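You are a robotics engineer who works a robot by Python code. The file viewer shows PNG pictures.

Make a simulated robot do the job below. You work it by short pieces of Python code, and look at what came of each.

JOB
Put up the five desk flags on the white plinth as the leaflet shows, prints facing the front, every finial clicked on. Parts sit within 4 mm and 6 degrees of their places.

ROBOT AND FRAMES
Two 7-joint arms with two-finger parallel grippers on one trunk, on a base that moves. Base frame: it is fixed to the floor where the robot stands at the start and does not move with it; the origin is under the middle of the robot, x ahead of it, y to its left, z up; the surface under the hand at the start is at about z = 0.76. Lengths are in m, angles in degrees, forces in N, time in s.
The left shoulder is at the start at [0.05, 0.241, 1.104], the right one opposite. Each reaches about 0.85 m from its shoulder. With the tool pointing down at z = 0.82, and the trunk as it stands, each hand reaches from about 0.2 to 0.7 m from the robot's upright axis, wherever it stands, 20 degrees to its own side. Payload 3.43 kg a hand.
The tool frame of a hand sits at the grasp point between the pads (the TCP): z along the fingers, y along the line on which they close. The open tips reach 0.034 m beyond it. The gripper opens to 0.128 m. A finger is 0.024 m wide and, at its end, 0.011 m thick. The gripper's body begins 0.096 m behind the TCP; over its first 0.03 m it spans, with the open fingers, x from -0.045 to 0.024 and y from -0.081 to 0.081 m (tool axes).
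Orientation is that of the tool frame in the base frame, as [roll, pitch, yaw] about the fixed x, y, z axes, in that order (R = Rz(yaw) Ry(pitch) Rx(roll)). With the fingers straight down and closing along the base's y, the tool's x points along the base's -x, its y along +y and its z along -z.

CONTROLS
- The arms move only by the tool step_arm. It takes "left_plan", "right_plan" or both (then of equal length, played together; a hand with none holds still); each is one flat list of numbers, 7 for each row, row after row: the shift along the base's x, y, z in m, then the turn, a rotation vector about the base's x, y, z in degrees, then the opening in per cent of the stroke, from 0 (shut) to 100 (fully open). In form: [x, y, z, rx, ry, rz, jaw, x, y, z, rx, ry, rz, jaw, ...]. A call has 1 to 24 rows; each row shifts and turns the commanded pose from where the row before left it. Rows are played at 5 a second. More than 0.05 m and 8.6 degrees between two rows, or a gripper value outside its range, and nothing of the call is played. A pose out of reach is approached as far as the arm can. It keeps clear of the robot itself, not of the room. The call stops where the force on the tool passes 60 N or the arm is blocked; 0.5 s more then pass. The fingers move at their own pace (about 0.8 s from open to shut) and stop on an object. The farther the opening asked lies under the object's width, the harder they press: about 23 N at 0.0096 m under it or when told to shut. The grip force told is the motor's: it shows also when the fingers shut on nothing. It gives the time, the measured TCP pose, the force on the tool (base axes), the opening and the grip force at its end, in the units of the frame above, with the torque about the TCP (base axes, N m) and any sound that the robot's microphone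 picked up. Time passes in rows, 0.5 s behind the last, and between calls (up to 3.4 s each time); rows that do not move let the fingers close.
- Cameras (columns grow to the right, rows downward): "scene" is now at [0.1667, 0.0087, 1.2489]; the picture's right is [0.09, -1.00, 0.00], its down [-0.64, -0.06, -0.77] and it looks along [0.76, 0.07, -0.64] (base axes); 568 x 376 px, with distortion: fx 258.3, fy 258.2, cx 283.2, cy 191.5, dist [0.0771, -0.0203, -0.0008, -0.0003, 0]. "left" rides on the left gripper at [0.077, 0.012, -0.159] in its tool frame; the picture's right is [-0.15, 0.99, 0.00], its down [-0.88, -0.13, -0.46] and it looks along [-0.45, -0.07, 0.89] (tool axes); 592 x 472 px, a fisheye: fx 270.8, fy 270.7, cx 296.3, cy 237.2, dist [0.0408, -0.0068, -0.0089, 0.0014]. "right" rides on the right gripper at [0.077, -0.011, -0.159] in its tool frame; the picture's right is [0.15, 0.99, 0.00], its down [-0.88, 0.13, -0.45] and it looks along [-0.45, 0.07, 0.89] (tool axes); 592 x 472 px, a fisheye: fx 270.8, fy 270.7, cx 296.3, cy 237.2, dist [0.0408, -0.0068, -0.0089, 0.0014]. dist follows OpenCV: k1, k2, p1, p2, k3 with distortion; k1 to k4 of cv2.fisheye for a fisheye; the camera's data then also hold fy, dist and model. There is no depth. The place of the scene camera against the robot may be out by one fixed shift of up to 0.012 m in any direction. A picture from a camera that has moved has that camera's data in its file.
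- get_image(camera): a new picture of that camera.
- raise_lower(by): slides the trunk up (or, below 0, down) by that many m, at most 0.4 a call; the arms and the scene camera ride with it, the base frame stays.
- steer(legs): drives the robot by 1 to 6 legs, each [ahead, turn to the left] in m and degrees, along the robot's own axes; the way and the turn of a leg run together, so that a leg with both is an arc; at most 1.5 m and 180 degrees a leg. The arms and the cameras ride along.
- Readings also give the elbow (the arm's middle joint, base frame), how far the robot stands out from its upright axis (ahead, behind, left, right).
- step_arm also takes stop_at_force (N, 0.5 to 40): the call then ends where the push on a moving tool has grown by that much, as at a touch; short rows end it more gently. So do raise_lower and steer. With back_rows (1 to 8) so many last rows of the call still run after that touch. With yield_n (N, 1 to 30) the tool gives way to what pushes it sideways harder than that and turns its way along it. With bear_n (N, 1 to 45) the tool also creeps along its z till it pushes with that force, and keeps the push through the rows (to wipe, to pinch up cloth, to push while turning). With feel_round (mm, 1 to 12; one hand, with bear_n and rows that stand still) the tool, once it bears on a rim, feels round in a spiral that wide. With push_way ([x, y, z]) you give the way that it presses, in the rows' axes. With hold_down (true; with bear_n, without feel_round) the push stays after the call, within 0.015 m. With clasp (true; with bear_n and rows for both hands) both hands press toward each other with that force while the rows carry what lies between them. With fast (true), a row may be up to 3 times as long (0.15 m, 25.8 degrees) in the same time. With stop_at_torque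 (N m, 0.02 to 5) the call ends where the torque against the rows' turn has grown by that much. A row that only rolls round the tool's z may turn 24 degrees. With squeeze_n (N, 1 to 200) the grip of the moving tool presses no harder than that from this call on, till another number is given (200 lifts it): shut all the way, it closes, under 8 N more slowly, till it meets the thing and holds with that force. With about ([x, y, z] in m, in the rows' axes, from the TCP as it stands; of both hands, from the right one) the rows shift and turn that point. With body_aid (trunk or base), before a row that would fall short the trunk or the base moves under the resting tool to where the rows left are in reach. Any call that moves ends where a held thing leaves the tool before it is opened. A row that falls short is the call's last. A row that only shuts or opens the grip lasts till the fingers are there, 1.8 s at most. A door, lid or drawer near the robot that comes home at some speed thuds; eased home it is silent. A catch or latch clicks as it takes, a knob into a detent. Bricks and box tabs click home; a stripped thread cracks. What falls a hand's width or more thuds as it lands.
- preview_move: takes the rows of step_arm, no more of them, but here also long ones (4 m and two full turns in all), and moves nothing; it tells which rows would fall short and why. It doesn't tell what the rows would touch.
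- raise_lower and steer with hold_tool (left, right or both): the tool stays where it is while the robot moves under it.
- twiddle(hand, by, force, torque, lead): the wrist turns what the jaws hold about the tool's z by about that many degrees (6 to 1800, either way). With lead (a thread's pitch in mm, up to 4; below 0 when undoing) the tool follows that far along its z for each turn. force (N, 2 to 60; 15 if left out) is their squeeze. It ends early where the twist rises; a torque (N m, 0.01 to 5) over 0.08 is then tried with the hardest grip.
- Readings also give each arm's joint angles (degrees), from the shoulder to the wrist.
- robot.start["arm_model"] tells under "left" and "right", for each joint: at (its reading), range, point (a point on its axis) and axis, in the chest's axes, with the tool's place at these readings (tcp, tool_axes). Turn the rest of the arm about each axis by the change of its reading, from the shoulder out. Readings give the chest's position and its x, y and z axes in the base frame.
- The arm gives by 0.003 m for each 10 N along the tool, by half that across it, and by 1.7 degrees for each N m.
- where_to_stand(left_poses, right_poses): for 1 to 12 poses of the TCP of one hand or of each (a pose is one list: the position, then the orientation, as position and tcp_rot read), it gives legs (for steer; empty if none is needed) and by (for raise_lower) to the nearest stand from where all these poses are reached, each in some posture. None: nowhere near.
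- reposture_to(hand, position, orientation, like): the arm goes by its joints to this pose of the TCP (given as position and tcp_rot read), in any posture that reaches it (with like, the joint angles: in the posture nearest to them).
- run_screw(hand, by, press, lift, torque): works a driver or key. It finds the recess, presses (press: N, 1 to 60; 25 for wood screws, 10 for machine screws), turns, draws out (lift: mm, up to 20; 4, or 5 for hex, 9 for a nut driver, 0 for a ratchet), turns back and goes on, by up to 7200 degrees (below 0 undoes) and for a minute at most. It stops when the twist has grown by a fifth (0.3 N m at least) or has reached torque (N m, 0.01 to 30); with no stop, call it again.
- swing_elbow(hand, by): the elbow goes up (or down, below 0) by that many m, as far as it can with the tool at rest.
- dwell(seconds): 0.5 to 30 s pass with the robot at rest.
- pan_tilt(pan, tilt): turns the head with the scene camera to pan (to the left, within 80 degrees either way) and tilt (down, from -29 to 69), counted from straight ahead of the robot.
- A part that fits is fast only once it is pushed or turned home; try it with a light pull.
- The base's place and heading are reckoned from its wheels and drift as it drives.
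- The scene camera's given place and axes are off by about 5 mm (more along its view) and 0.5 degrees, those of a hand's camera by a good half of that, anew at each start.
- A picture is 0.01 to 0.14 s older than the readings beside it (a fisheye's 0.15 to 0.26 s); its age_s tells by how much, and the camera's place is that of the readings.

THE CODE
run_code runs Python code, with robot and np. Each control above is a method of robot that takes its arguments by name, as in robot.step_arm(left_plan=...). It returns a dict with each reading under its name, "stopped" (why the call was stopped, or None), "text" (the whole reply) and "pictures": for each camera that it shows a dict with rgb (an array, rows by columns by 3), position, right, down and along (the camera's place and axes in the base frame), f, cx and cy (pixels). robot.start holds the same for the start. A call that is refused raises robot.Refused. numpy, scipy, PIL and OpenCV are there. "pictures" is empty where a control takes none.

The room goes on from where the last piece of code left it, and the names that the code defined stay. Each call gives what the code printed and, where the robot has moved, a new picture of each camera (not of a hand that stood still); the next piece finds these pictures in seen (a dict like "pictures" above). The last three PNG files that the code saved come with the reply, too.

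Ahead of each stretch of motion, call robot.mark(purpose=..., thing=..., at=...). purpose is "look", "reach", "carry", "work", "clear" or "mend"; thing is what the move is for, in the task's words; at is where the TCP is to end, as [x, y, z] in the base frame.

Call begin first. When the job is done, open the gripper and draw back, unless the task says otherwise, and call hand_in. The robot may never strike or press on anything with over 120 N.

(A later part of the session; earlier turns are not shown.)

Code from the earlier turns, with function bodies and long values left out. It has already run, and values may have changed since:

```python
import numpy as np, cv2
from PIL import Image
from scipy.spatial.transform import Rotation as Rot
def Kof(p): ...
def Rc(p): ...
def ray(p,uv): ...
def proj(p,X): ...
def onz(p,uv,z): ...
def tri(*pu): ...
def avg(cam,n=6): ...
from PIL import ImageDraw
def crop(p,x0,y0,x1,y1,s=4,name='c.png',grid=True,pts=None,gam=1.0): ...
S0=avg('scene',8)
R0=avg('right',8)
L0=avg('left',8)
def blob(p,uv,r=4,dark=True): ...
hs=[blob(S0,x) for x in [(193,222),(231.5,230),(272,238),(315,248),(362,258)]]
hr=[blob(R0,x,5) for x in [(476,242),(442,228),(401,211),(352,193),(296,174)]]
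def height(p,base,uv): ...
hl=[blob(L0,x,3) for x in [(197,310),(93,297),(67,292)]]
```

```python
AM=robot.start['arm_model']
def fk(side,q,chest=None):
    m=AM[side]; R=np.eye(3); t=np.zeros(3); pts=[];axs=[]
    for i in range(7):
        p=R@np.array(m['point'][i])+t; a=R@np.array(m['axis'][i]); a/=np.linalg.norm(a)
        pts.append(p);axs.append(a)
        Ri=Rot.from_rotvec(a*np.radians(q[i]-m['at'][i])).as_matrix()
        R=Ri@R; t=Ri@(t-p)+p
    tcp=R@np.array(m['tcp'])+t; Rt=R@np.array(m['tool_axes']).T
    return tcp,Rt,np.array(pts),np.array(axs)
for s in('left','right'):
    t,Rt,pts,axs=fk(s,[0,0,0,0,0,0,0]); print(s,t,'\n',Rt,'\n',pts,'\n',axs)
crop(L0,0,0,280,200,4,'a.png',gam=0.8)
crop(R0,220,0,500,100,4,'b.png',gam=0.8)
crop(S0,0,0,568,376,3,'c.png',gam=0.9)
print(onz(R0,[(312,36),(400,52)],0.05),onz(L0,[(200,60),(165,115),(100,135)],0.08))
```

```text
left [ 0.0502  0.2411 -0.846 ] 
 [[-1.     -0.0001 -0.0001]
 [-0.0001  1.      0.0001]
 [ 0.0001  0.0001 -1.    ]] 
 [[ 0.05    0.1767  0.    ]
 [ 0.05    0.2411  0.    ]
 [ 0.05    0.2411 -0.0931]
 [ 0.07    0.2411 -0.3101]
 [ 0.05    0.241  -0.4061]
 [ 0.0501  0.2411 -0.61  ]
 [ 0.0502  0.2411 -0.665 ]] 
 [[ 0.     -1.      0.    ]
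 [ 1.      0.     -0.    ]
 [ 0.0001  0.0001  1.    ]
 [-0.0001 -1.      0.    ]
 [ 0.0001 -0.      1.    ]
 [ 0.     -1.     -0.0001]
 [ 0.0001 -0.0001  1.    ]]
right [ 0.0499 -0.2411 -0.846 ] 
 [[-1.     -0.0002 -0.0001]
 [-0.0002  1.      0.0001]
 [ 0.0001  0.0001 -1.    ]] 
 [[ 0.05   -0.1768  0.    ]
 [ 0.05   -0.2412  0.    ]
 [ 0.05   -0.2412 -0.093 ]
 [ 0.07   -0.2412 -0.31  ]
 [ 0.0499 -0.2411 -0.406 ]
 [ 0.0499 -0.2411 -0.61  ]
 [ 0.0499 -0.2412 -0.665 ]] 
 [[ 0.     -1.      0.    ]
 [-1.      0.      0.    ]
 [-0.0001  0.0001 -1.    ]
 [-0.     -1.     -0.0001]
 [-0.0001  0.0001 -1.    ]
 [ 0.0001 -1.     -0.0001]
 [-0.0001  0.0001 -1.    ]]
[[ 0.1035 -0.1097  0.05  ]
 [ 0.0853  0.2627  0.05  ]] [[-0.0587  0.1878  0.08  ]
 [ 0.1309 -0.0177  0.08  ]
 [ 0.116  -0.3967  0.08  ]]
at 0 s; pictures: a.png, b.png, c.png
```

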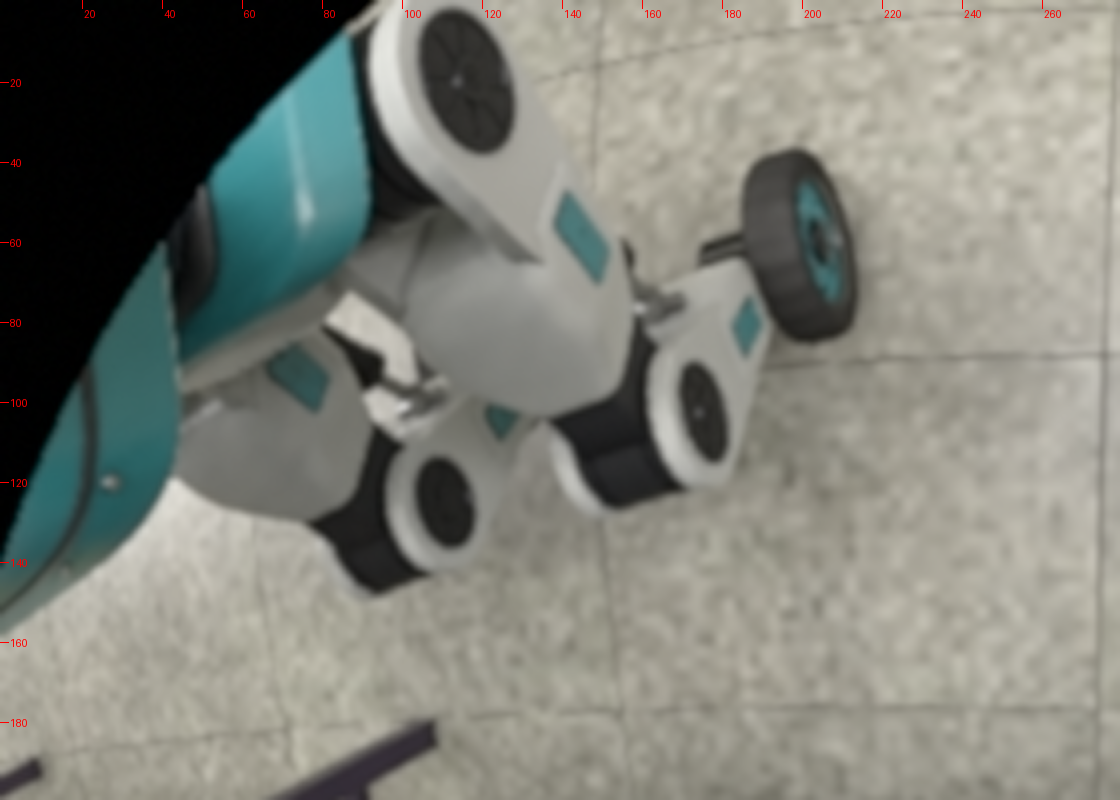

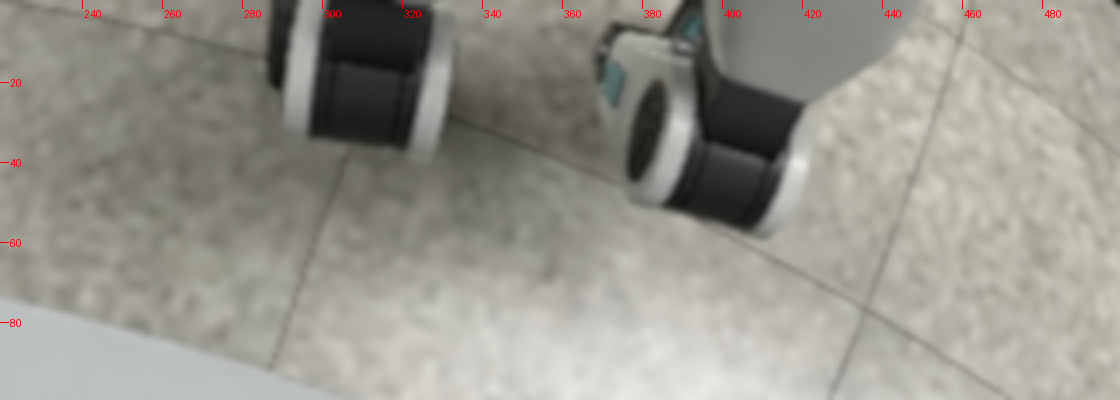

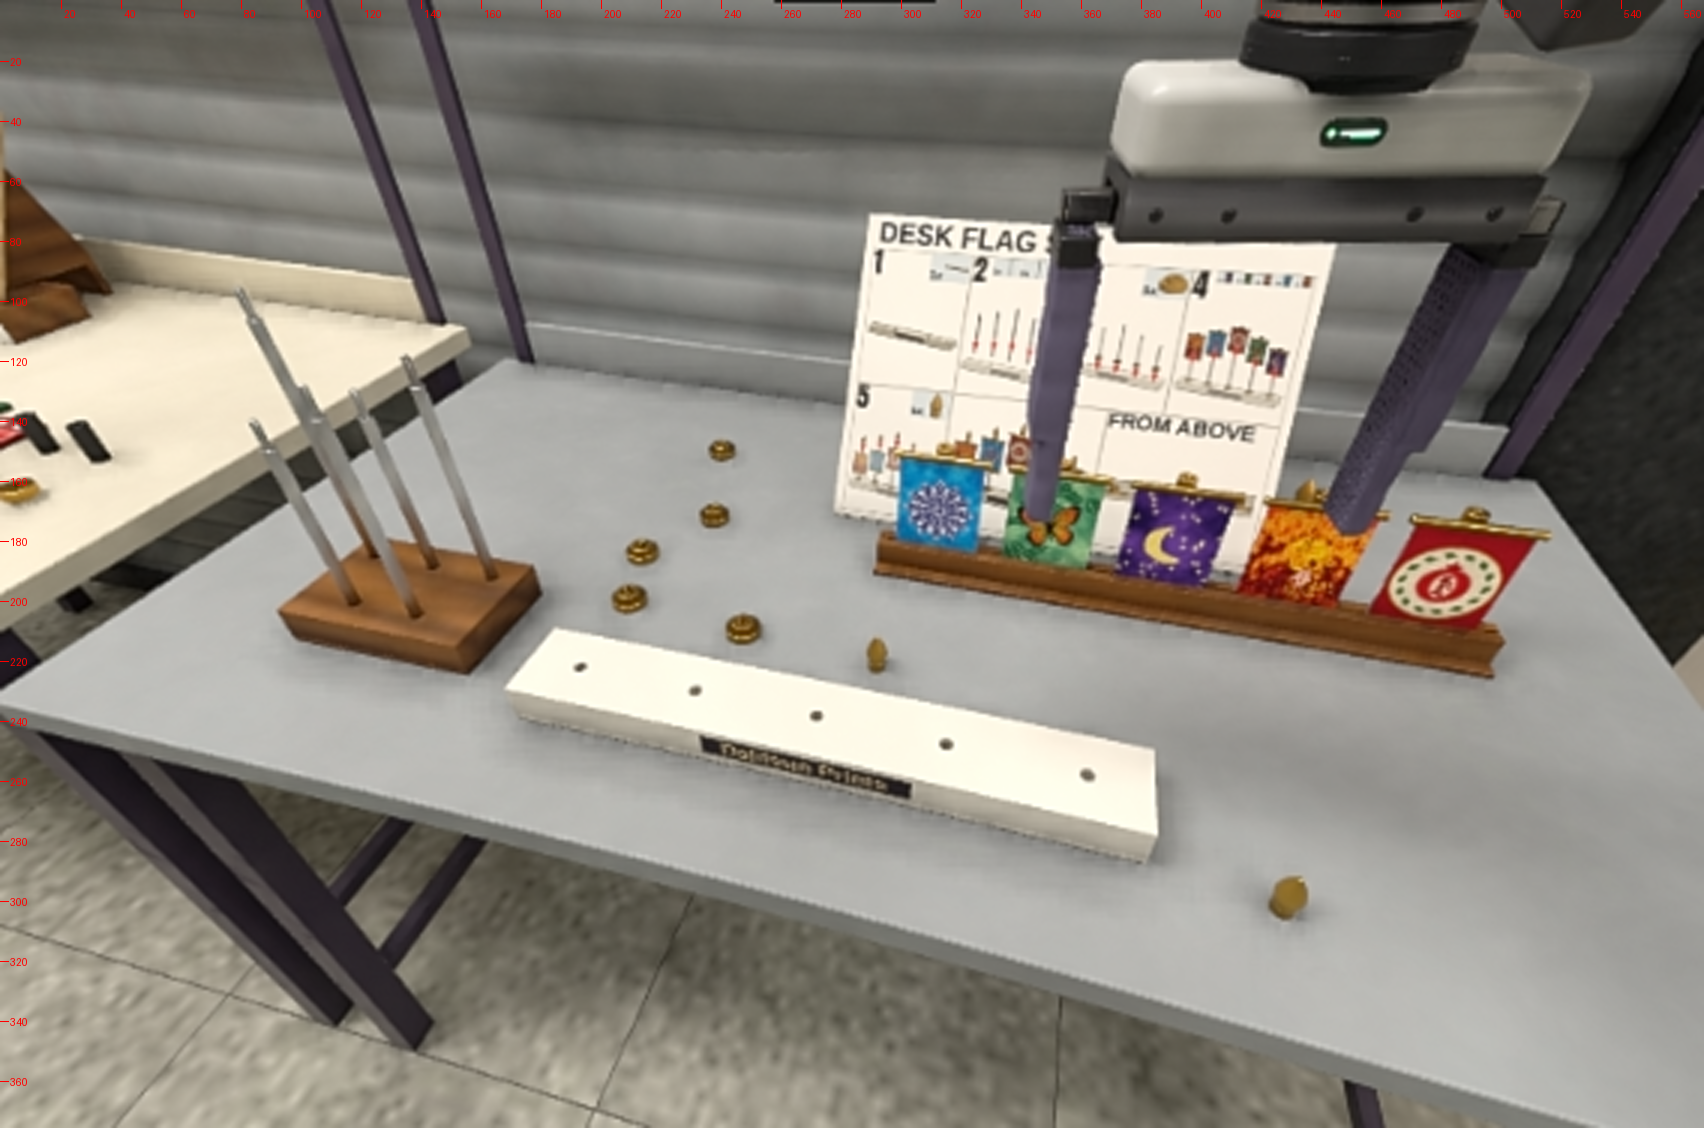

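```python
from scipy.optimize import least_squares
def Rz(a): return Rot.from_euler('z',a,degrees=True).as_matrix()
def Ry(a): return Rot.from_euler('y',a,degrees=True).as_matrix()
def Rx(a): return Rot.from_euler('x',a,degrees=True).as_matrix()
RD=np.diag([-1.,1,-1])
def RT(yaw,tilt,roll=0): return Rz(yaw)@Ry(-tilt)@RD@Rz(roll)
def rpy(R): return Rot.from_matrix(R).as_euler('xyz',degrees=True)
def Rof(e): return Rot.from_euler('xyz',e,degrees=True).as_matrix()
TY=-10.4; O=np.array([0.552,0.074,0])
def W(u,v,z): return O+Rz(TY)@np.array([u,v,z])
def T(X): return (np.array(X)-O)@Rz(TY)
def rodr(a,t):
    K=np.array([[0,-a[2],a[1]],[a[2],0,-a[0]],[-a[1],a[0],0]]); return np.eye(3)+np.sin(t)*K+(1-np.cos(t))*K@K
Z0={s:fk(s,[0]*7) for s in('left','right')}
def fk0(side,q):
    t0,R0_,P0,A0=Z0[side]; R=np.eye(3);t=np.zeros(3);pts=np.zeros((7,3));axs=np.zeros((7,3))
    for i in range(7):
        pts[i]=R@P0[i]+t;axs[i]=R@A0[i]; Ri=rodr(axs[i],np.radians(q[i])); R=Ri@R;t=Ri@(t-pts[i])+pts[i]
    return R@t0+t,R@R0_,pts,axs
RNG=np.array(AM['left']['range'])
def ik(side,p,R,q0,it=60,null=0.3):
    q=np.array(q0,float); mid=RNG.mean(1);half=(RNG[:,1]-RNG[:,0])/2
    for k in range(it):
        t,Rt,pts,axs=fk0(side,q)
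        e=np.r_[p-t,0.3*Rot.from_matrix(R@Rt.T).as_rotvec()]
        J=np.r_[np.cross(axs,t-pts).T,0.3*axs.T]
        Jp=J.T@np.linalg.inv(J@J.T+1e-4*np.eye(6)); dq=Jp@e
        if k<it-8: dq+=(np.eye(7)-Jp@J)@(-null*((q-mid)/half)**5)
        dq=np.degrees(dq); dq*=min(1,15/max(abs(dq).max(),1e-9)); q=np.clip(q+dq,RNG[:,0],RNG[:,1])
    return q,np.linalg.norm(e),np.minimum(q-RNG[:,0],RNG[:,1]-q).min()
r=robot.where_to_stand(left_poses=[list(W(0.379,0.241,0.79))+list(rpy(RT(TY,35)))],right_poses=[list(W(0.45,-0.406,0.80))+list(rpy(RT(TY,20)))])
print(r['text'])
r=robot.where_to_stand(right_poses=[list(W(0.45,-0.406,0.80))+list(rpy(RT(TY,0))),list(W(0,0.2,0.97))+list(rpy(RT(TY,0,90)))])
print(r['text'])
r=robot.where_to_stand(right_poses=[list(W(0.235,-0.46,0.88))+list(rpy(RT(TY,0,90))),list(W(0,0.2,0.99))+list(rpy(RT(TY,0,90)))],left_poses=[list(W(0.379,0.241,0.79))+list(rpy(RT(TY,35))),list(W(0.077,0.458,0.95))+list(rpy(RT(TY,45)))])
print(r['text'])
```

```text
legs: None
by: None
legs: [[0.0, -45.0], [0.2121, 0.0], [0.0, 105.0]]
by: 0.0
legs: [[0.0, 36.9], [0.375, 0.0], [0.0, -36.9]]
by: 0.1
at 0 s; pictures: scene
```

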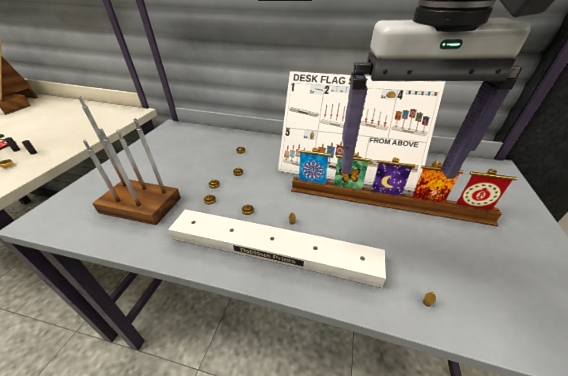

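```python
r=robot.preview_move(left_plan=[0.0,-0.3,-0.05,0,-40,0,30])
print(r)
r=robot.preview_move(left_plan=[0.0,-0.3,-0.05,0,-40,0,30, 0.15,-0.3,-0.1,0,0,0,30, 0,-0.05,0,0,0,0,30,0,-0.05,0,0,0,0,30,0,-0.05,0,0,0,0,30,0,-0.05,0,0,0,0,30])
print(r['text'])
for uv in [(28,120),(44,110),(20,140),(43,90),(90,55),(150,125),(95,148)]:
    d=ray(L0,uv);o=np.array(L0['position'])
    print(uv,[ (o+d*(y-o[1])/d[1]).round(3) for y in (0.12,0.0,-0.1)])
```

```text
{'stopped': None, 'text': 'left hand would fall short: row 1 (row 1: joint 4 at its end (1 is at the shoulder); short by 0.11 m and 14.0 degrees; the last pose is in reach with the trunk moved by -0.15 m; with body_aid the robot looks for a place from which the rows are in reach)', 'left hand would fall short': 'row 1 (row 1: joint 4 at its end (1 is at the shoulder); short by 0.11 m and 14.0 degrees; the last pose is in reach with the trunk moved by -0.15 m; with body_aid the robot looks for a place from which the rows are in reach)', 'pictures': {}}
left hand would fall short: row 1, 2, 3, 4, 5, 6 (row 1: joint 4 at its end (1 is at the shoulder); short by 0.11 m and 14.0 degrees; no clear posture reaches the last pose from here; it does with the tool turned by [-23.0, 0.0, -19.0] degrees about the base axes; with body_aid the robot looks for a place from which the rows are in reach)
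(28, 120) [array([0.112, 0.12 , 0.898]), array([0.081, 0.   , 0.805]), array([ 0.055, -0.1  ,  0.728])]
(44, 110) [array([0.1  , 0.12 , 0.856]), array([0.065, 0.   , 0.751]), array([ 0.037, -0.1  ,  0.663])]
(20, 140) [array([0.142, 0.12 , 0.925]), array([0.119, 0.   , 0.84 ]), array([ 0.1  , -0.1  ,  0.769])]
(43, 90) [array([0.061, 0.12 , 0.849]), array([0.016, 0.   , 0.743]), array([-0.022, -0.1  ,  0.654])]
(90, 55) [array([-0.019,  0.12 ,  0.689]), array([-0.087,  0.   ,  0.537]), array([-0.144, -0.1  ,  0.41 ])]
(150, 125) [array([0.177, 0.12 , 0.475]), array([0.164, 0.   , 0.262]), array([ 0.154, -0.1  ,  0.085])]
(95, 148) [array([0.198, 0.12 , 0.738]), array([0.192, 0.   , 0.6  ]), array([ 0.186, -0.1  ,  0.485])]
at 0 s; pictures: scene
```

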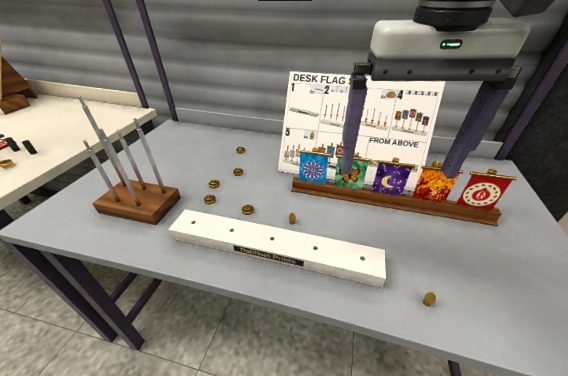

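```python
def segd(p1,q1,p2,q2):
    d1=q1-p1;d2=q2-p2;r=p1-p2;a=d1@d1;e=d2@d2;f=d2@r;c=d1@r;b=d1@d2;den=a*e-b*b
    s=np.clip((b*f-c*e)/den,0,1) if den>1e-12 else 0
    t=(b*s+f)/e if e>1e-12 else 0
    if t<0:t=0;s=np.clip(-c/a,0,1)
    elif t>1:t=1;s=np.clip((b-c)/a,0,1)
    return np.linalg.norm(p1+d1*s-p2-d2*t)
HV=[0.2,0.1,0,-0.1,-0.2]; HT=[0.963,0.998,1.033,0.998,0.963]
def polepts(idx=range(5)): return np.array([[0,HV[i],z] for i in idx for z in np.arange(HT[i],0.79,-0.01)])
def boxd(P,lo,hi): return np.linalg.norm(np.maximum(np.maximum(np.array(lo)-P,P-np.array(hi)),0),axis=1).min()
def capd(P,a,b):
    d=b-a;t=np.clip((P-a)@d/(d@d),0,1);return np.linalg.norm(P-a-t[:,None]*d,axis=1).min()
def handclear(p,R,P):
    L=(P-p)@R
    return min(boxd(L,[-.045,-.081,-.126],[.024,.081,-.096]),boxd(L,[-.045,-.081,-.165],[.03,.081,-.126]),capd(L,np.array([0,0,-.16]),np.array([0,0,-.236]))-.05,np.linalg.norm(L-[.085,0,-.168],axis=1).min()-.035)
def sols(side,stand,p,R,branch=-1):
    u,v,h,z=stand; Rs=Rz(h); c=np.array([u,v,z]); pl=(p-c)@Rs; Rl=Rs.T@R; out=[]
    sg=1 if side=='left' else -1
    for q0 in ([40,70,-40,90,110,-80,0],[70,20,-60,70,100,-70,0],[30,10,-20,70,20,-50,0],[30,100,-20,90,115,-80,0]):
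        q0=np.array(q0,float)
        if branch>0: q0[4]-=180;q0[5]*=-1
        q,e,m=ik(side,pl,Rl,q0,it=30)
        if e<1e-3:
            t,Rt,pts,axs=fk0(side,q); el=pts[3];wr=pts[5];sh=pts[1]
            S=np.r_[np.linspace(sh+(el-sh)*.5,el,4),np.linspace(el,wr,6),[t+Rt@[.085,0,-.168]]]
            out.append((q,m,boxd(S,[-.15,-.15,-.5],[.13,.15,.06])-.05,Rs@el+c,Rs@wr+c))
    return out
def best(side,stand,p,R,P=None,branch=-1):
    b=None
    for q,m,cs,el,wr in sols(side,stand,p,R,branch):
        cl=1 if P is None else min(capd(P,el,wr)-.05,handclear(p,R,P))
        sc=min(m/10,cs/.03,cl/.03)
        if b is None or sc>b[0]: b=(round(sc,2),round(m),round(cs,3),round(cl,3),q.round())
    return b
COL=np.array([[0.379,0.241],[0.253,0.197],[0.176,0.241],[0.107,0.219],[0.097,0.101]])
def grip2tcp(g,R,d=0.025): return np.array(g)-R[:,2]*d
import time
def evalA(stand,verbose=False):
    res=[]
    for i,y in[(4,-15),(3,-15),(2,-10),(0,0)]:
        for z in(0.80,HT[i]+.02):
            R=RT(y,35); res.append((f'place{i} {z:.2f}',best('left',stand,grip2tcp([0,HV[i],z],R),R)))
    for k in (0,1,3,4):
        bb=None
        for y in ((-20,-45) if k<2 else(-80,-100,-120)):
            R=RT(y,35); b=best('left',stand,grip2tcp([*COL[k],0.767],R),R,polepts())
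            if b and (bb is None or b[0]>bb[0]): bb=b+(y,)
        res.append((f'col{k}',bb))
    for pp in([0.017,0.428,.85],[0.077,0.458,.85]):
        R=RT(-10,45); res.append(('pole',best('left',stand,np.array(pp),R)))
    if verbose:
        for x in res: print(x)
    return [(-9 if x[1] is None else float(x[1][0])) for x in res]
t0=time.time()
for st in [(-.42,.03,-20,1.104),(-.42,-.05,-10,1.104),(-.40,-.10,0,1.104),(-.38,0,-20,1.2),(-.42,.1,-30,1.15)]:
    print(st,evalA(st))
print(time.time()-t0)
evalA((-.42,.03,-20,1.104),True)
```

```text
(-0.42, 0.03, -20, 1.104) [1.83, 1.65, 1.77, 2.62, 0.94, 1.58, -9, -9, 4.18, 3.56, 2.82, 1.75, 0.99, 2.22]
(-0.42, -0.05, -10, 1.104) [2.07, 1.91, 1.87, 2.09, 0.55, 1.26, -9, -9, 2.03, 3.25, 2.43, 1.75, 2.48, 3.85]
(-0.4, -0.1, 0, 1.104) [1.53, 1.53, 1.53, 1.53, 0.47, 1.19, 0.02, 0.04, -9, 2.56, 2.43, 1.2, 3.46, 4.94]
(-0.38, 0, -20, 1.2) [1.53, 1.87, 1.05, 1.05, -0.02, -9, -9, -9, 4.51, 3.56, 3.42, 1.75, 2.07, 3.11]
(-0.42, 0.1, -30, 1.15) [1.63, 1.78, 1.53, 2.42, 0.92, 1.59, -9, -9, 5.37, 3.56, 3.42, 1.75, 0.35, 1.44]
13.647905349731445
('place4 0.80', (np.float64(1.83), 21, np.float64(0.055), 1, array([ 79.,  -2., -96.,  97.,  44., -94., 104.])))
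('place4 0.98', (np.float64(1.65), 22, np.float64(0.049), 1, array([113.,  -1., -94.,  96.,  78., -90., 103.])))
('place3 0.80', (np.float64(1.77), 18, np.float64(0.079), 1, array([ 79.,  15., -99., 119.,  42., -97., 109.])))
('place3 1.02', (np.float64(2.62), 26, np.float64(0.079), 1, array([123.,  16., -95., 116.,  87., -89., 104.])))
('place2 0.80', (np.float64(0.94), 9, np.float64(0.047), 1, array([  76.,   31.,  -99.,  135.,   38., -102.,  112.])))
('place2 1.05', (np.float64(1.58), 16, np.float64(0.047), 1, array([130.,  32., -92., 128.,  95., -93., 104.])))
('place0 0.80', None)
('place0 0.98', None)
('col0', (np.float64(4.18), 59, np.float64(0.159), np.float64(0.125), array([ 60.,  53., -61.,  61.,  69., -50.,   6.]), -20))
('col1', (np.float64(3.56), 54, np.float64(0.175), np.float64(0.107), array([ 31.,  62., -32.,  90.,  73., -57., -12.]), -45))
('col3', (np.float64(2.82), 28, np.float64(0.18), np.float64(0.103), array([ 47.,  67., -53.,  78., 110., -87., -97.]), -120))
('col4', (np.float64(1.75), 31, np.float64(0.163), np.float64(0.053), array([ 48.,  55., -51.,  84., 102., -84., -80.]), -120))
('pole', (np.float64(0.99), 10, np.float64(0.159), 1, array([  61.,  134., -101.,  134.,   41.,  -11.,   48.])))
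('pole', (np.float64(2.22), 22, np.float64(0.125), 1, array([-30.,  30.,  62., 122.,  61., -78., -15.])))
at 0 s; pictures: none, as the robot has not moved
```

```python
def bestof(side,stand,g,cands,P=None,branch=-1,d=0.025):
    bb=None
    for c in cands:
        R=RT(*c); b=best(side,stand,grip2tcp(g,R,d),R,P,branch)
        if b and (bb is None or b[0]>bb[0]): bb=b+(c,)
        if bb and bb[0]>2: break
    return bb
def sc(res): return [(-9 if x is None else float(x[0])) for x in res]
def evalA(stand):
    res=[]
    for i,ys in[(4,[-15]),(2,[-10]),(1,[-15,10]),(0,[-20,-50])]:
        for z in(0.80,HT[i]+.02): res.append(bestof('left',stand,[0,HV[i],z],[(y,33) for y in ys]))
    res.append(bestof('left',stand,[*COL[0],.767],[(-10,33),(-35,33)],polepts()))
    res.append(bestof('left',stand,[*COL[4],.767],[(-100,33)],polepts()))
    res.append(bestof('left',stand,[0.017,0.428,.85],[(0,45),(-25,45)],d=0))
    return res
for st in [(-.45,-.05,-10,1.104),(-.45,0,-15,1.104),(-.47,.03,-20,1.104),(-.43,-.08,-5,1.104),(-.43,-.08,-5,1.16),(-.41,-.10,0,1.16),(-.45,-.05,-10,1.16),(-.42,-.13,-10,1.14),(-.43,-.1,-15,1.14),(-.45,-.03,-20,1.14),(-.40,-.16,-10,1.14)]:
    print(st,sc(evalA(st)))
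FV=[-0.355,-0.04,-0.46,-0.145,-0.25]
def evalB(stand):
    res=[]
    for i in (0,2,4):
        res.append(bestof('right',stand,[0.235,FV[i],.87],[(-90,0)],None,1))
        res.append(bestof('right',stand,[0,HV[i],HT[i]+.01],[(-90,0)],None,1))
    res.append(bestof('right',stand,[0.235,FV[0],.87],[(-90,-20)],None,1))
    res.append(bestof('right',stand,[0,HV[0],HT[0]+.01],[(-90,-20)],None,1))
    res.append(bestof('right',stand,[0.45,-.406,.775],[(180,-25),(180,-40)],None,1))
    res.append(bestof('right',stand,[0.091,-.026,.775],[(180,0),(200,0)],polepts(),1))
    return res
for st in [(-.32,0,10,1.15),(-.32,-.05,10,1.15),(-.32,-.05,20,1.15),(-.32,-.1,25,1.15),(-.34,0,15,1.15),(-.3,0,0,1.15),(-.34,-.1,30,1.15)]:
    print(st,sc(evalB(st)))
```

```text
(-0.45, -0.05, -10, 1.104) [2.21, 2.09, 1.12, 1.87, 0.61, 1.02, 1.73, 1.81, -9, 1.06, 2.33]
(-0.45, 0, -15, 1.104) [1.97, 1.84, 1.35, 2.08, 0.69, 1.09, 1.03, 1.12, 2.15, 1.06, 2.79]
(-0.47, 0.03, -20, 1.104) [2.08, 1.97, 1.65, 2.23, 0.95, 1.34, 0.94, 1.03, 2.39, 1.06, 2.46]
(-0.43, -0.08, -5, 1.104) [2.16, 2.03, 0.87, 1.65, 0.44, 0.86, 1.96, 2.04, -9, 1.06, 2.73]
(-0.43, -0.08, -5, 1.16) [1.97, 2.15, 1.35, 1.07, 0.95, 0.39, 2.39, 1.77, -9, 1.06, 3.15]
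(-0.41, -0.1, 0, 1.16) [1.82, 1.98, 1.23, 0.95, 0.88, 0.31, 2.56, 1.95, -9, 1.06, 3.42]
(-0.45, -0.05, -10, 1.16) [2.02, 2.22, 1.58, 1.31, 1.1, 0.56, 2.17, 1.53, -9, 1.06, 2.76]
(-0.42, -0.13, -10, 1.14) [2.1, 2.19, 0.19, 0.31, 0.06, -9, 2.39, 2.03, 0.62, 1.06, 3.69]
(-0.43, -0.1, -15, 1.14) [2.05, 2.46, 0.2, 0.31, -9, -9, 1.96, 1.58, 1.21, 1.06, 3.16]
(-0.45, -0.03, -20, 1.14) [2.24, 2.63, 0.82, 0.93, 0.29, 0.06, 1.31, 0.9, 2.17, 1.06, 2.09]
(-0.4, -0.16, -10, 1.14) [1.5, 1.42, -9, -9, -9, -9, 2.54, 2.18, 0.75, 1.06, 3.77]
(-0.32, 0, 10, 1.15) [2.56, 1.01, 2.51, 2.65, 2.7, 0.38, 2.87, 2.3, 4.86, 1.49]
(-0.32, -0.05, 10, 1.15) [2.62, 0.12, 2.53, 2.78, 2.79, 0.6, 3.1, 1.66, 2.87, 1.49]
(-0.32, -0.05, 20, 1.15) [2.51, 1.22, 2.72, 2.62, 2.56, -9, 3.59, 2.46, 4.93, 1.49]
(-0.32, -0.1, 25, 1.15) [2.57, 1.01, 3.87, 2.65, 2.54, -9, 4.37, 2.27, 5.65, 1.49]
(-0.34, 0, 15, 1.15) [2.51, 1.53, 2.49, 2.49, 2.62, 0.37, 2.87, 2.75, 4.7, 1.49]
(-0.3, 0, 0, 1.15) [2.73, -9, 2.64, 2.74, 2.87, 0.82, 2.86, 1.5, 3.99, 1.49]
(-0.34, -0.1, 30, 1.15) [2.8, 1.57, 4.18, 2.48, 2.5, -9, 4.62, 2.79, 5.82, 1.49]
at 0 s; pictures: none, as the robot has not moved
```

```python
from scipy.spatial.transform import Slerp
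ST=dict(robot.start)
def upd(r):
    for k,v in r.items():
        if k!='pictures': ST[k]=v
    return r
def pose(s): return np.array(ST[s+'_position'],float),Rof(ST[s+'_tcp_rot'])
JAW={'left':100.,'right':100.}
def mkpath(s,wps,step=0.04,rot=7.5,n=None,blend=0.35,start=None):
    p0,R0=start if start is not None else pose(s)
    pts=[np.r_[p0,0,0,0,JAW[s]]]; 
    for w in wps:
        pts.append(np.r_[w[0],Rot.from_matrix(w[1]@R0.T).as_rotvec(degrees=True),pts[-1][6] if len(w)<3 or w[2] is None else w[2]])
    pts=np.array(pts); D=[pts[0]]
    for i in range(1,len(pts)-1):
        la=np.linalg.norm(pts[i,:3]-pts[i-1,:3])+1e-9; lb=np.linalg.norm(pts[i+1,:3]-pts[i,:3])+1e-9
        rad=wps[i-1][3] if len(wps[i-1])>3 else blend*min(la,lb)
        a=pts[i]+(pts[i-1]-pts[i])*min(.5,rad/la); b=pts[i]+(pts[i+1]-pts[i])*min(.5,rad/lb)
        D+=list(np.linspace(D[-1],a,12))[1:]
        for t in np.linspace(0,1,12)[1:]: D.append((1-t)**2*a+2*t*(1-t)*pts[i]+t*t*b)
    D+=list(np.linspace(D[-1],pts[-1],12))[1:]; D=np.array(D)
    d=np.diff(D,axis=0); c=np.r_[0,np.cumsum(np.maximum(np.maximum(np.linalg.norm(d[:,:3],axis=1)/step,np.linalg.norm(d[:,3:6],axis=1)/rot),1e-6))]
    if n is None: n=int(np.ceil(c[-1]+1.6))
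    w=np.ones(n)
    if n>=3: w[0]=.5;w[-1]=.3
    if n>=5: w[1]=.9;w[-2]=.7
    sv=np.cumsum(w)/w.sum()*c[-1]
    Q=np.stack([np.interp(sv,c,D[:,k]) for k in range(7)],1)
    rows=[];pp=p0;Rp=R0;poses=[]
    for q in Q:
        R=Rot.from_rotvec(q[3:6],degrees=True).as_matrix()@R0
        rows.append(np.r_[q[:3]-pp,Rot.from_matrix(R@Rp.T).as_rotvec(degrees=True),np.clip(q[6],0,100)]);pp=q[:3];Rp=R;poses.append((pp,R))
    return np.array(rows),poses
def flat(rows): return [float(x) for x in np.array(rows).ravel()]
def brief(r,s):
    print(s,'stop:',r.get('stopped'),'T',T(ST[s+'_position']).round(4),'rpy',ST[s+'_tcp_rot'],'F',ST[s+'_ft_force'],'M',ST[s+'_ft_torque'],'w',ST[s+'_grip_width'],ST[s+'_finger_force'],'q',ST[s+'_joint angles'],'el',T(ST[s+'_elbow']).round(3),'cz',ST['chest position'][2])
    for l in r['text'].split('\n'):
        k=l.split(':')[0]
        if not(k in robot.start or k.startswith('left_') or k.startswith('right_')): print('   >',l)
def play(s,rows,**kw):
    rows=np.array(rows); r=None
    nc=int(np.ceil(len(rows)/24))
    for ch in np.array_split(rows,nc):
        r=upd(robot.step_arm(**{s+'_plan':flat(ch)},**kw)); JAW[s]=float(ch[-1][6])
        if r['stopped']: break
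    brief(r,s); return r
def prev(s,rows):
    rows=np.array(rows)
    if len(rows)>24:
        out=[]
        for ch in np.array_split(rows,24):
            R=Rot.identity()
            for x in ch: R=Rot.from_rotvec(x[3:6],degrees=True)*R
            out.append(np.r_[ch[:,:3].sum(0),R.as_rotvec(degrees=True),ch[-1,6]])
        rows=out
    t=robot.preview_move(**{s+'_plan':flat(rows)})['text']; return t
# poses in the robot's own frame, for the stand (-0.45,0,-15)
pl=Rz(15)@np.array([-0.075+0.45,0.455,0])+[0,0,0.96]; Rl=RT(-20+15,45)
pr=np.array([0.30,-0.36,1.05]); Rr=RT(-60,0)
rl,_=mkpath('left',[(pl,Rl,30)],n=11); rr,_=mkpath('right',[(pr,Rr,30)],n=11)
print(pl,prev('left',rl),prev('right',rr)); print(np.abs(rl).max(0),np.abs(rr).max(0))
```

```text
[0.2445 0.5366 0.96  ] every row is in reach every row is in reach
[ 0.0057  0.0007  0.0112  0.2005  4.7846  0.5245 96.2766] [ 0.0206  0.0257  0.0012  0.0041  0.0152  6.383  96.2766]
at 0 s; pictures: scene
```

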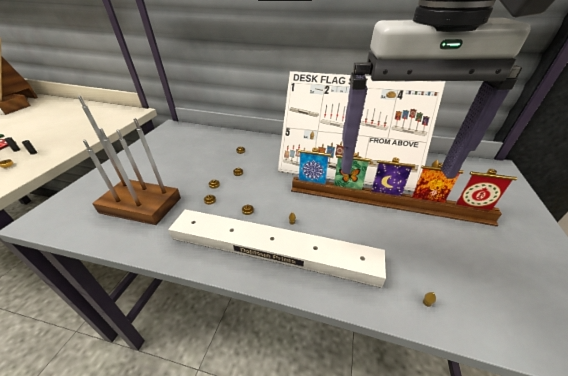

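```python
robot.mark(purpose='reach',thing='poles (left hand ready, right hand drawn back)',at=[float(x) for x in pl])
r=upd(robot.step_arm(left_plan=flat(rl),right_plan=flat(rr))); JAW['left']=JAW['right']=30.
brief(r,'left');brief(r,'right')
S1=avg('scene');L1=avg('left');R1=avg('right')
crop(S1,270,60,520,240,6,'a.png',grid=False)
```

```text
left stop: None T [-0.3844  0.401   0.96  ] rpy [179.9, 45.1, 174.8] F [0.8, -0.6, 0.8] M [-0.01, 0.02, -0.02] w 0.0383 0.0 q [88.6, 146.1, -85.0, 125.8, 115.8, -52.8, -32.4] el [-0.801  0.217  1.111] cz 1.1022
   > left joints allow a turn about the tool's z of: [140.0, -210.0]
   > right joints allow a turn about the tool's z of: [240.0, -90.0]
right stop: None T [-0.1687 -0.4733  1.05  ] rpy [179.7, -0.3, 120.1] F [0.2, -0.3, 0.7] M [0.01, 0.01, 0.0] w 0.0382 0.0 q [134.5, 80.6, -98.9, 121.5, -63.7, 115.1, -73.7] el [-0.332 -0.69   1.15 ] cz 1.1022
   > left joints allow a turn about the tool's z of: [140.0, -210.0]
   > right joints allow a turn about the tool's z of: [240.0, -90.0]
at 3 s; pictures: scene, right, left, a.png
```

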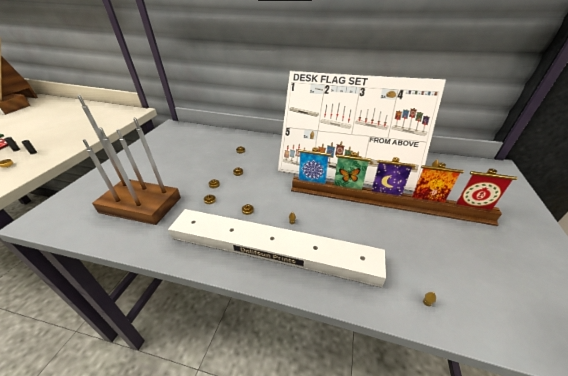

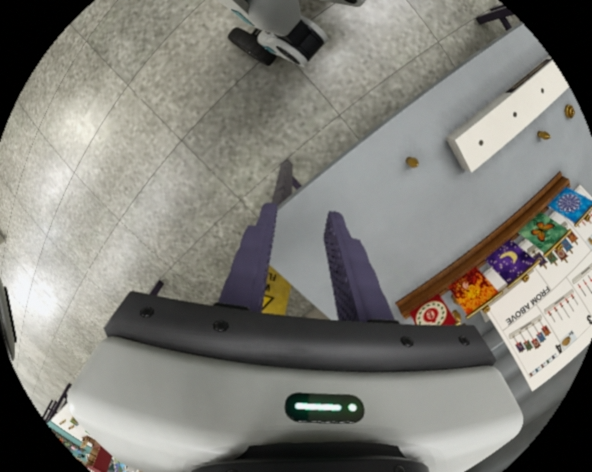

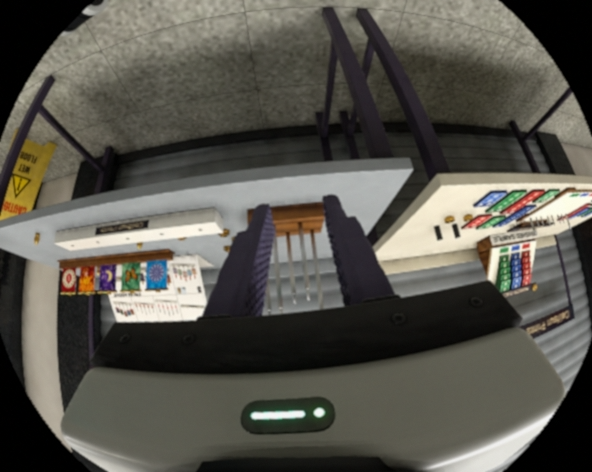

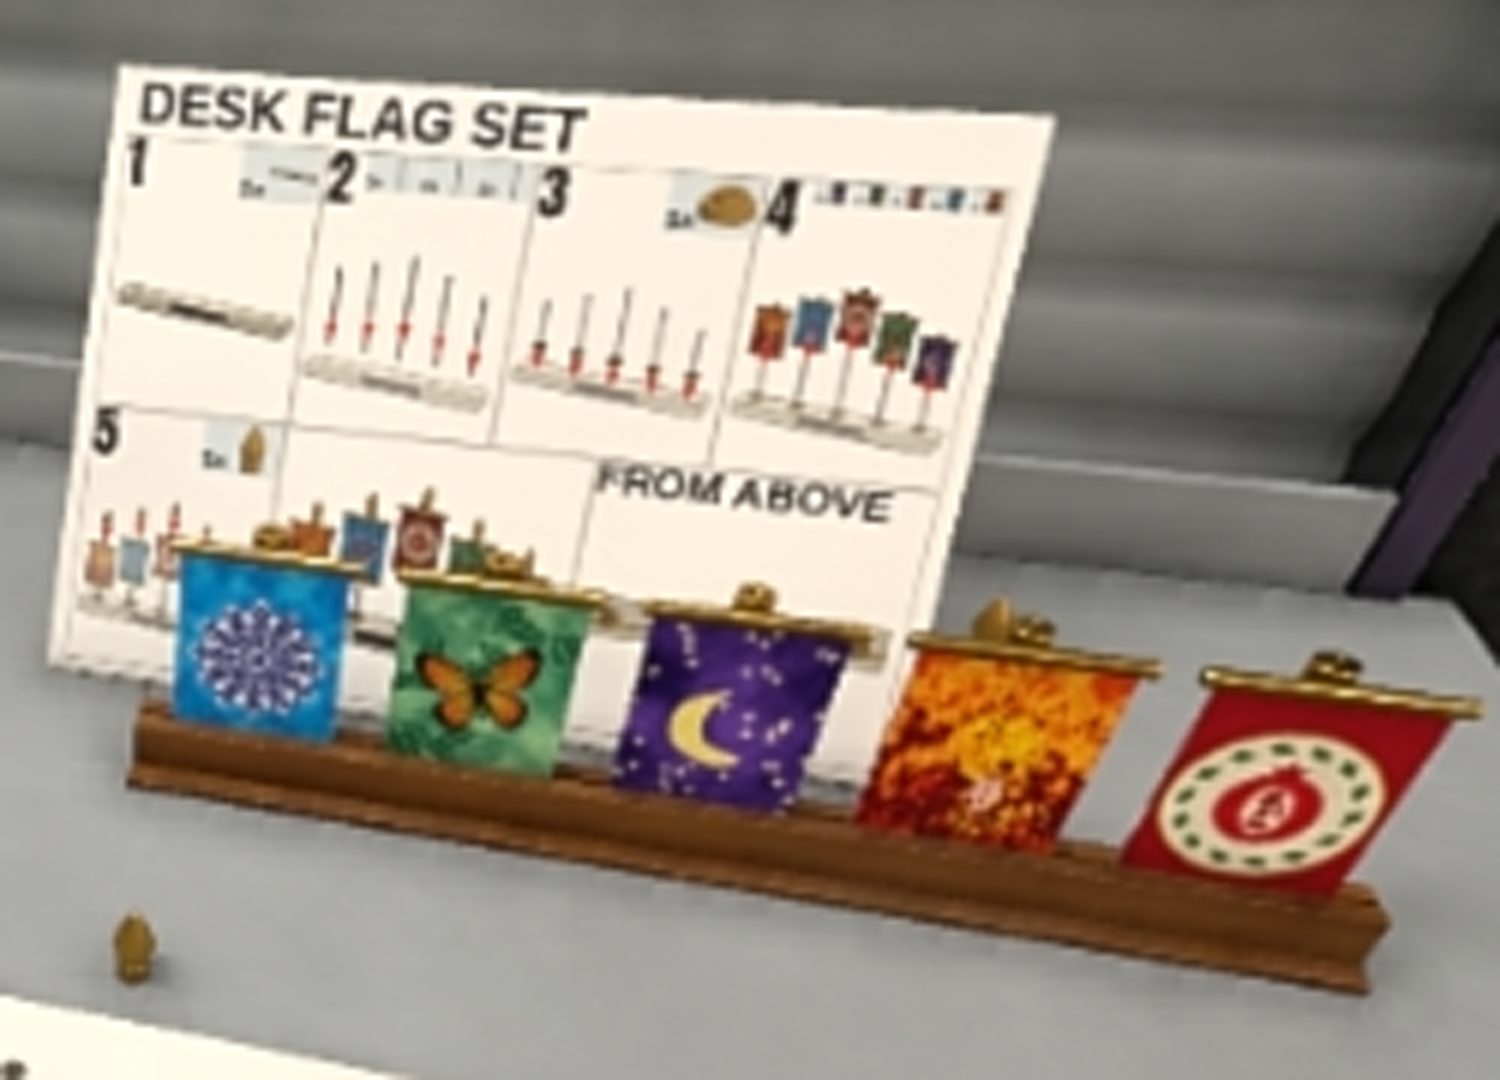

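```python
robot.mark(purpose='reach',thing='poles (drive up to the table)',at=[float(x) for x in W(-0.075,0.455,0.96)])
r=upd(robot.steer(legs=[[0,54.9],[0.19,0],[0,-80.3]])); brief(r,'left'); print(ST['robot x, y, heading'])
r=upd(robot.pan_tilt(pan=25,tilt=48)); print(ST['head pan, tilt'])
```

```text
left stop: None T [-0.0818  0.4633  0.9603] rpy [-180.0, 45.0, 150.3] F [0.4, -0.4, 1.6] M [0.0, -0.02, 0.07] w 0.0383 0.0 q [88.5, 145.9, -84.9, 125.7, 115.8, -52.8, -32.4] el [-0.537  0.465  1.112] cz 1.1034
[0.1087, 0.1587, -24.6]
[25.0, 47.9]
at 11 s; pictures: scene, right, left
```

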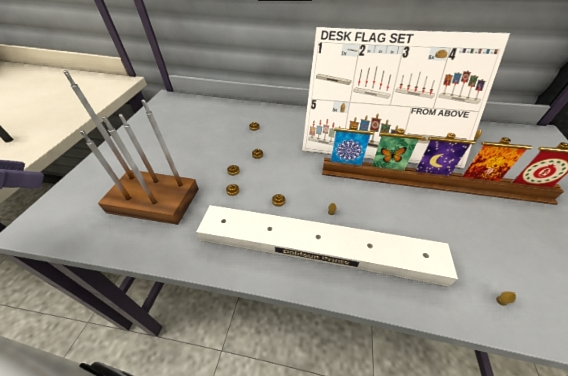

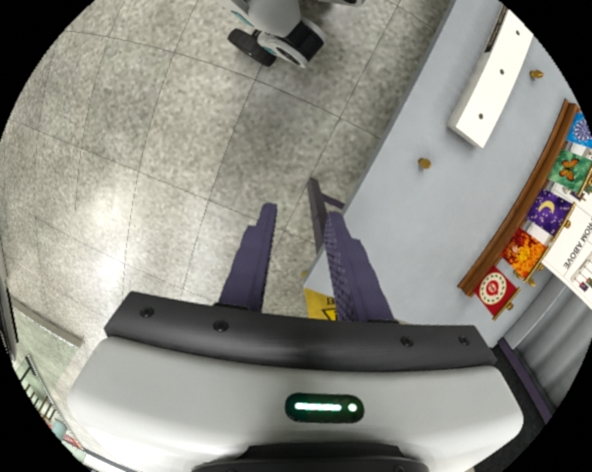

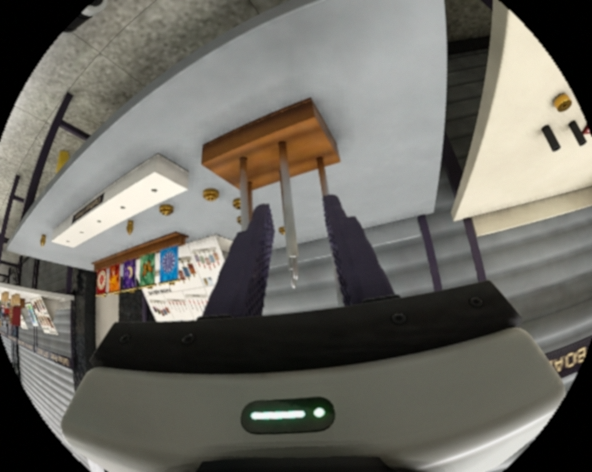

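```python
S2=avg('scene');L2=avg('left');R2=avg('right')
crop(L2,180,80,370,310,6,'a.png')
crop(S2,50,60,300,260,6,'b.png')
crop(S2,290,15,568,215,6,'c.png')
```

```text
at 11 s; pictures: a.png, b.png, c.png
```

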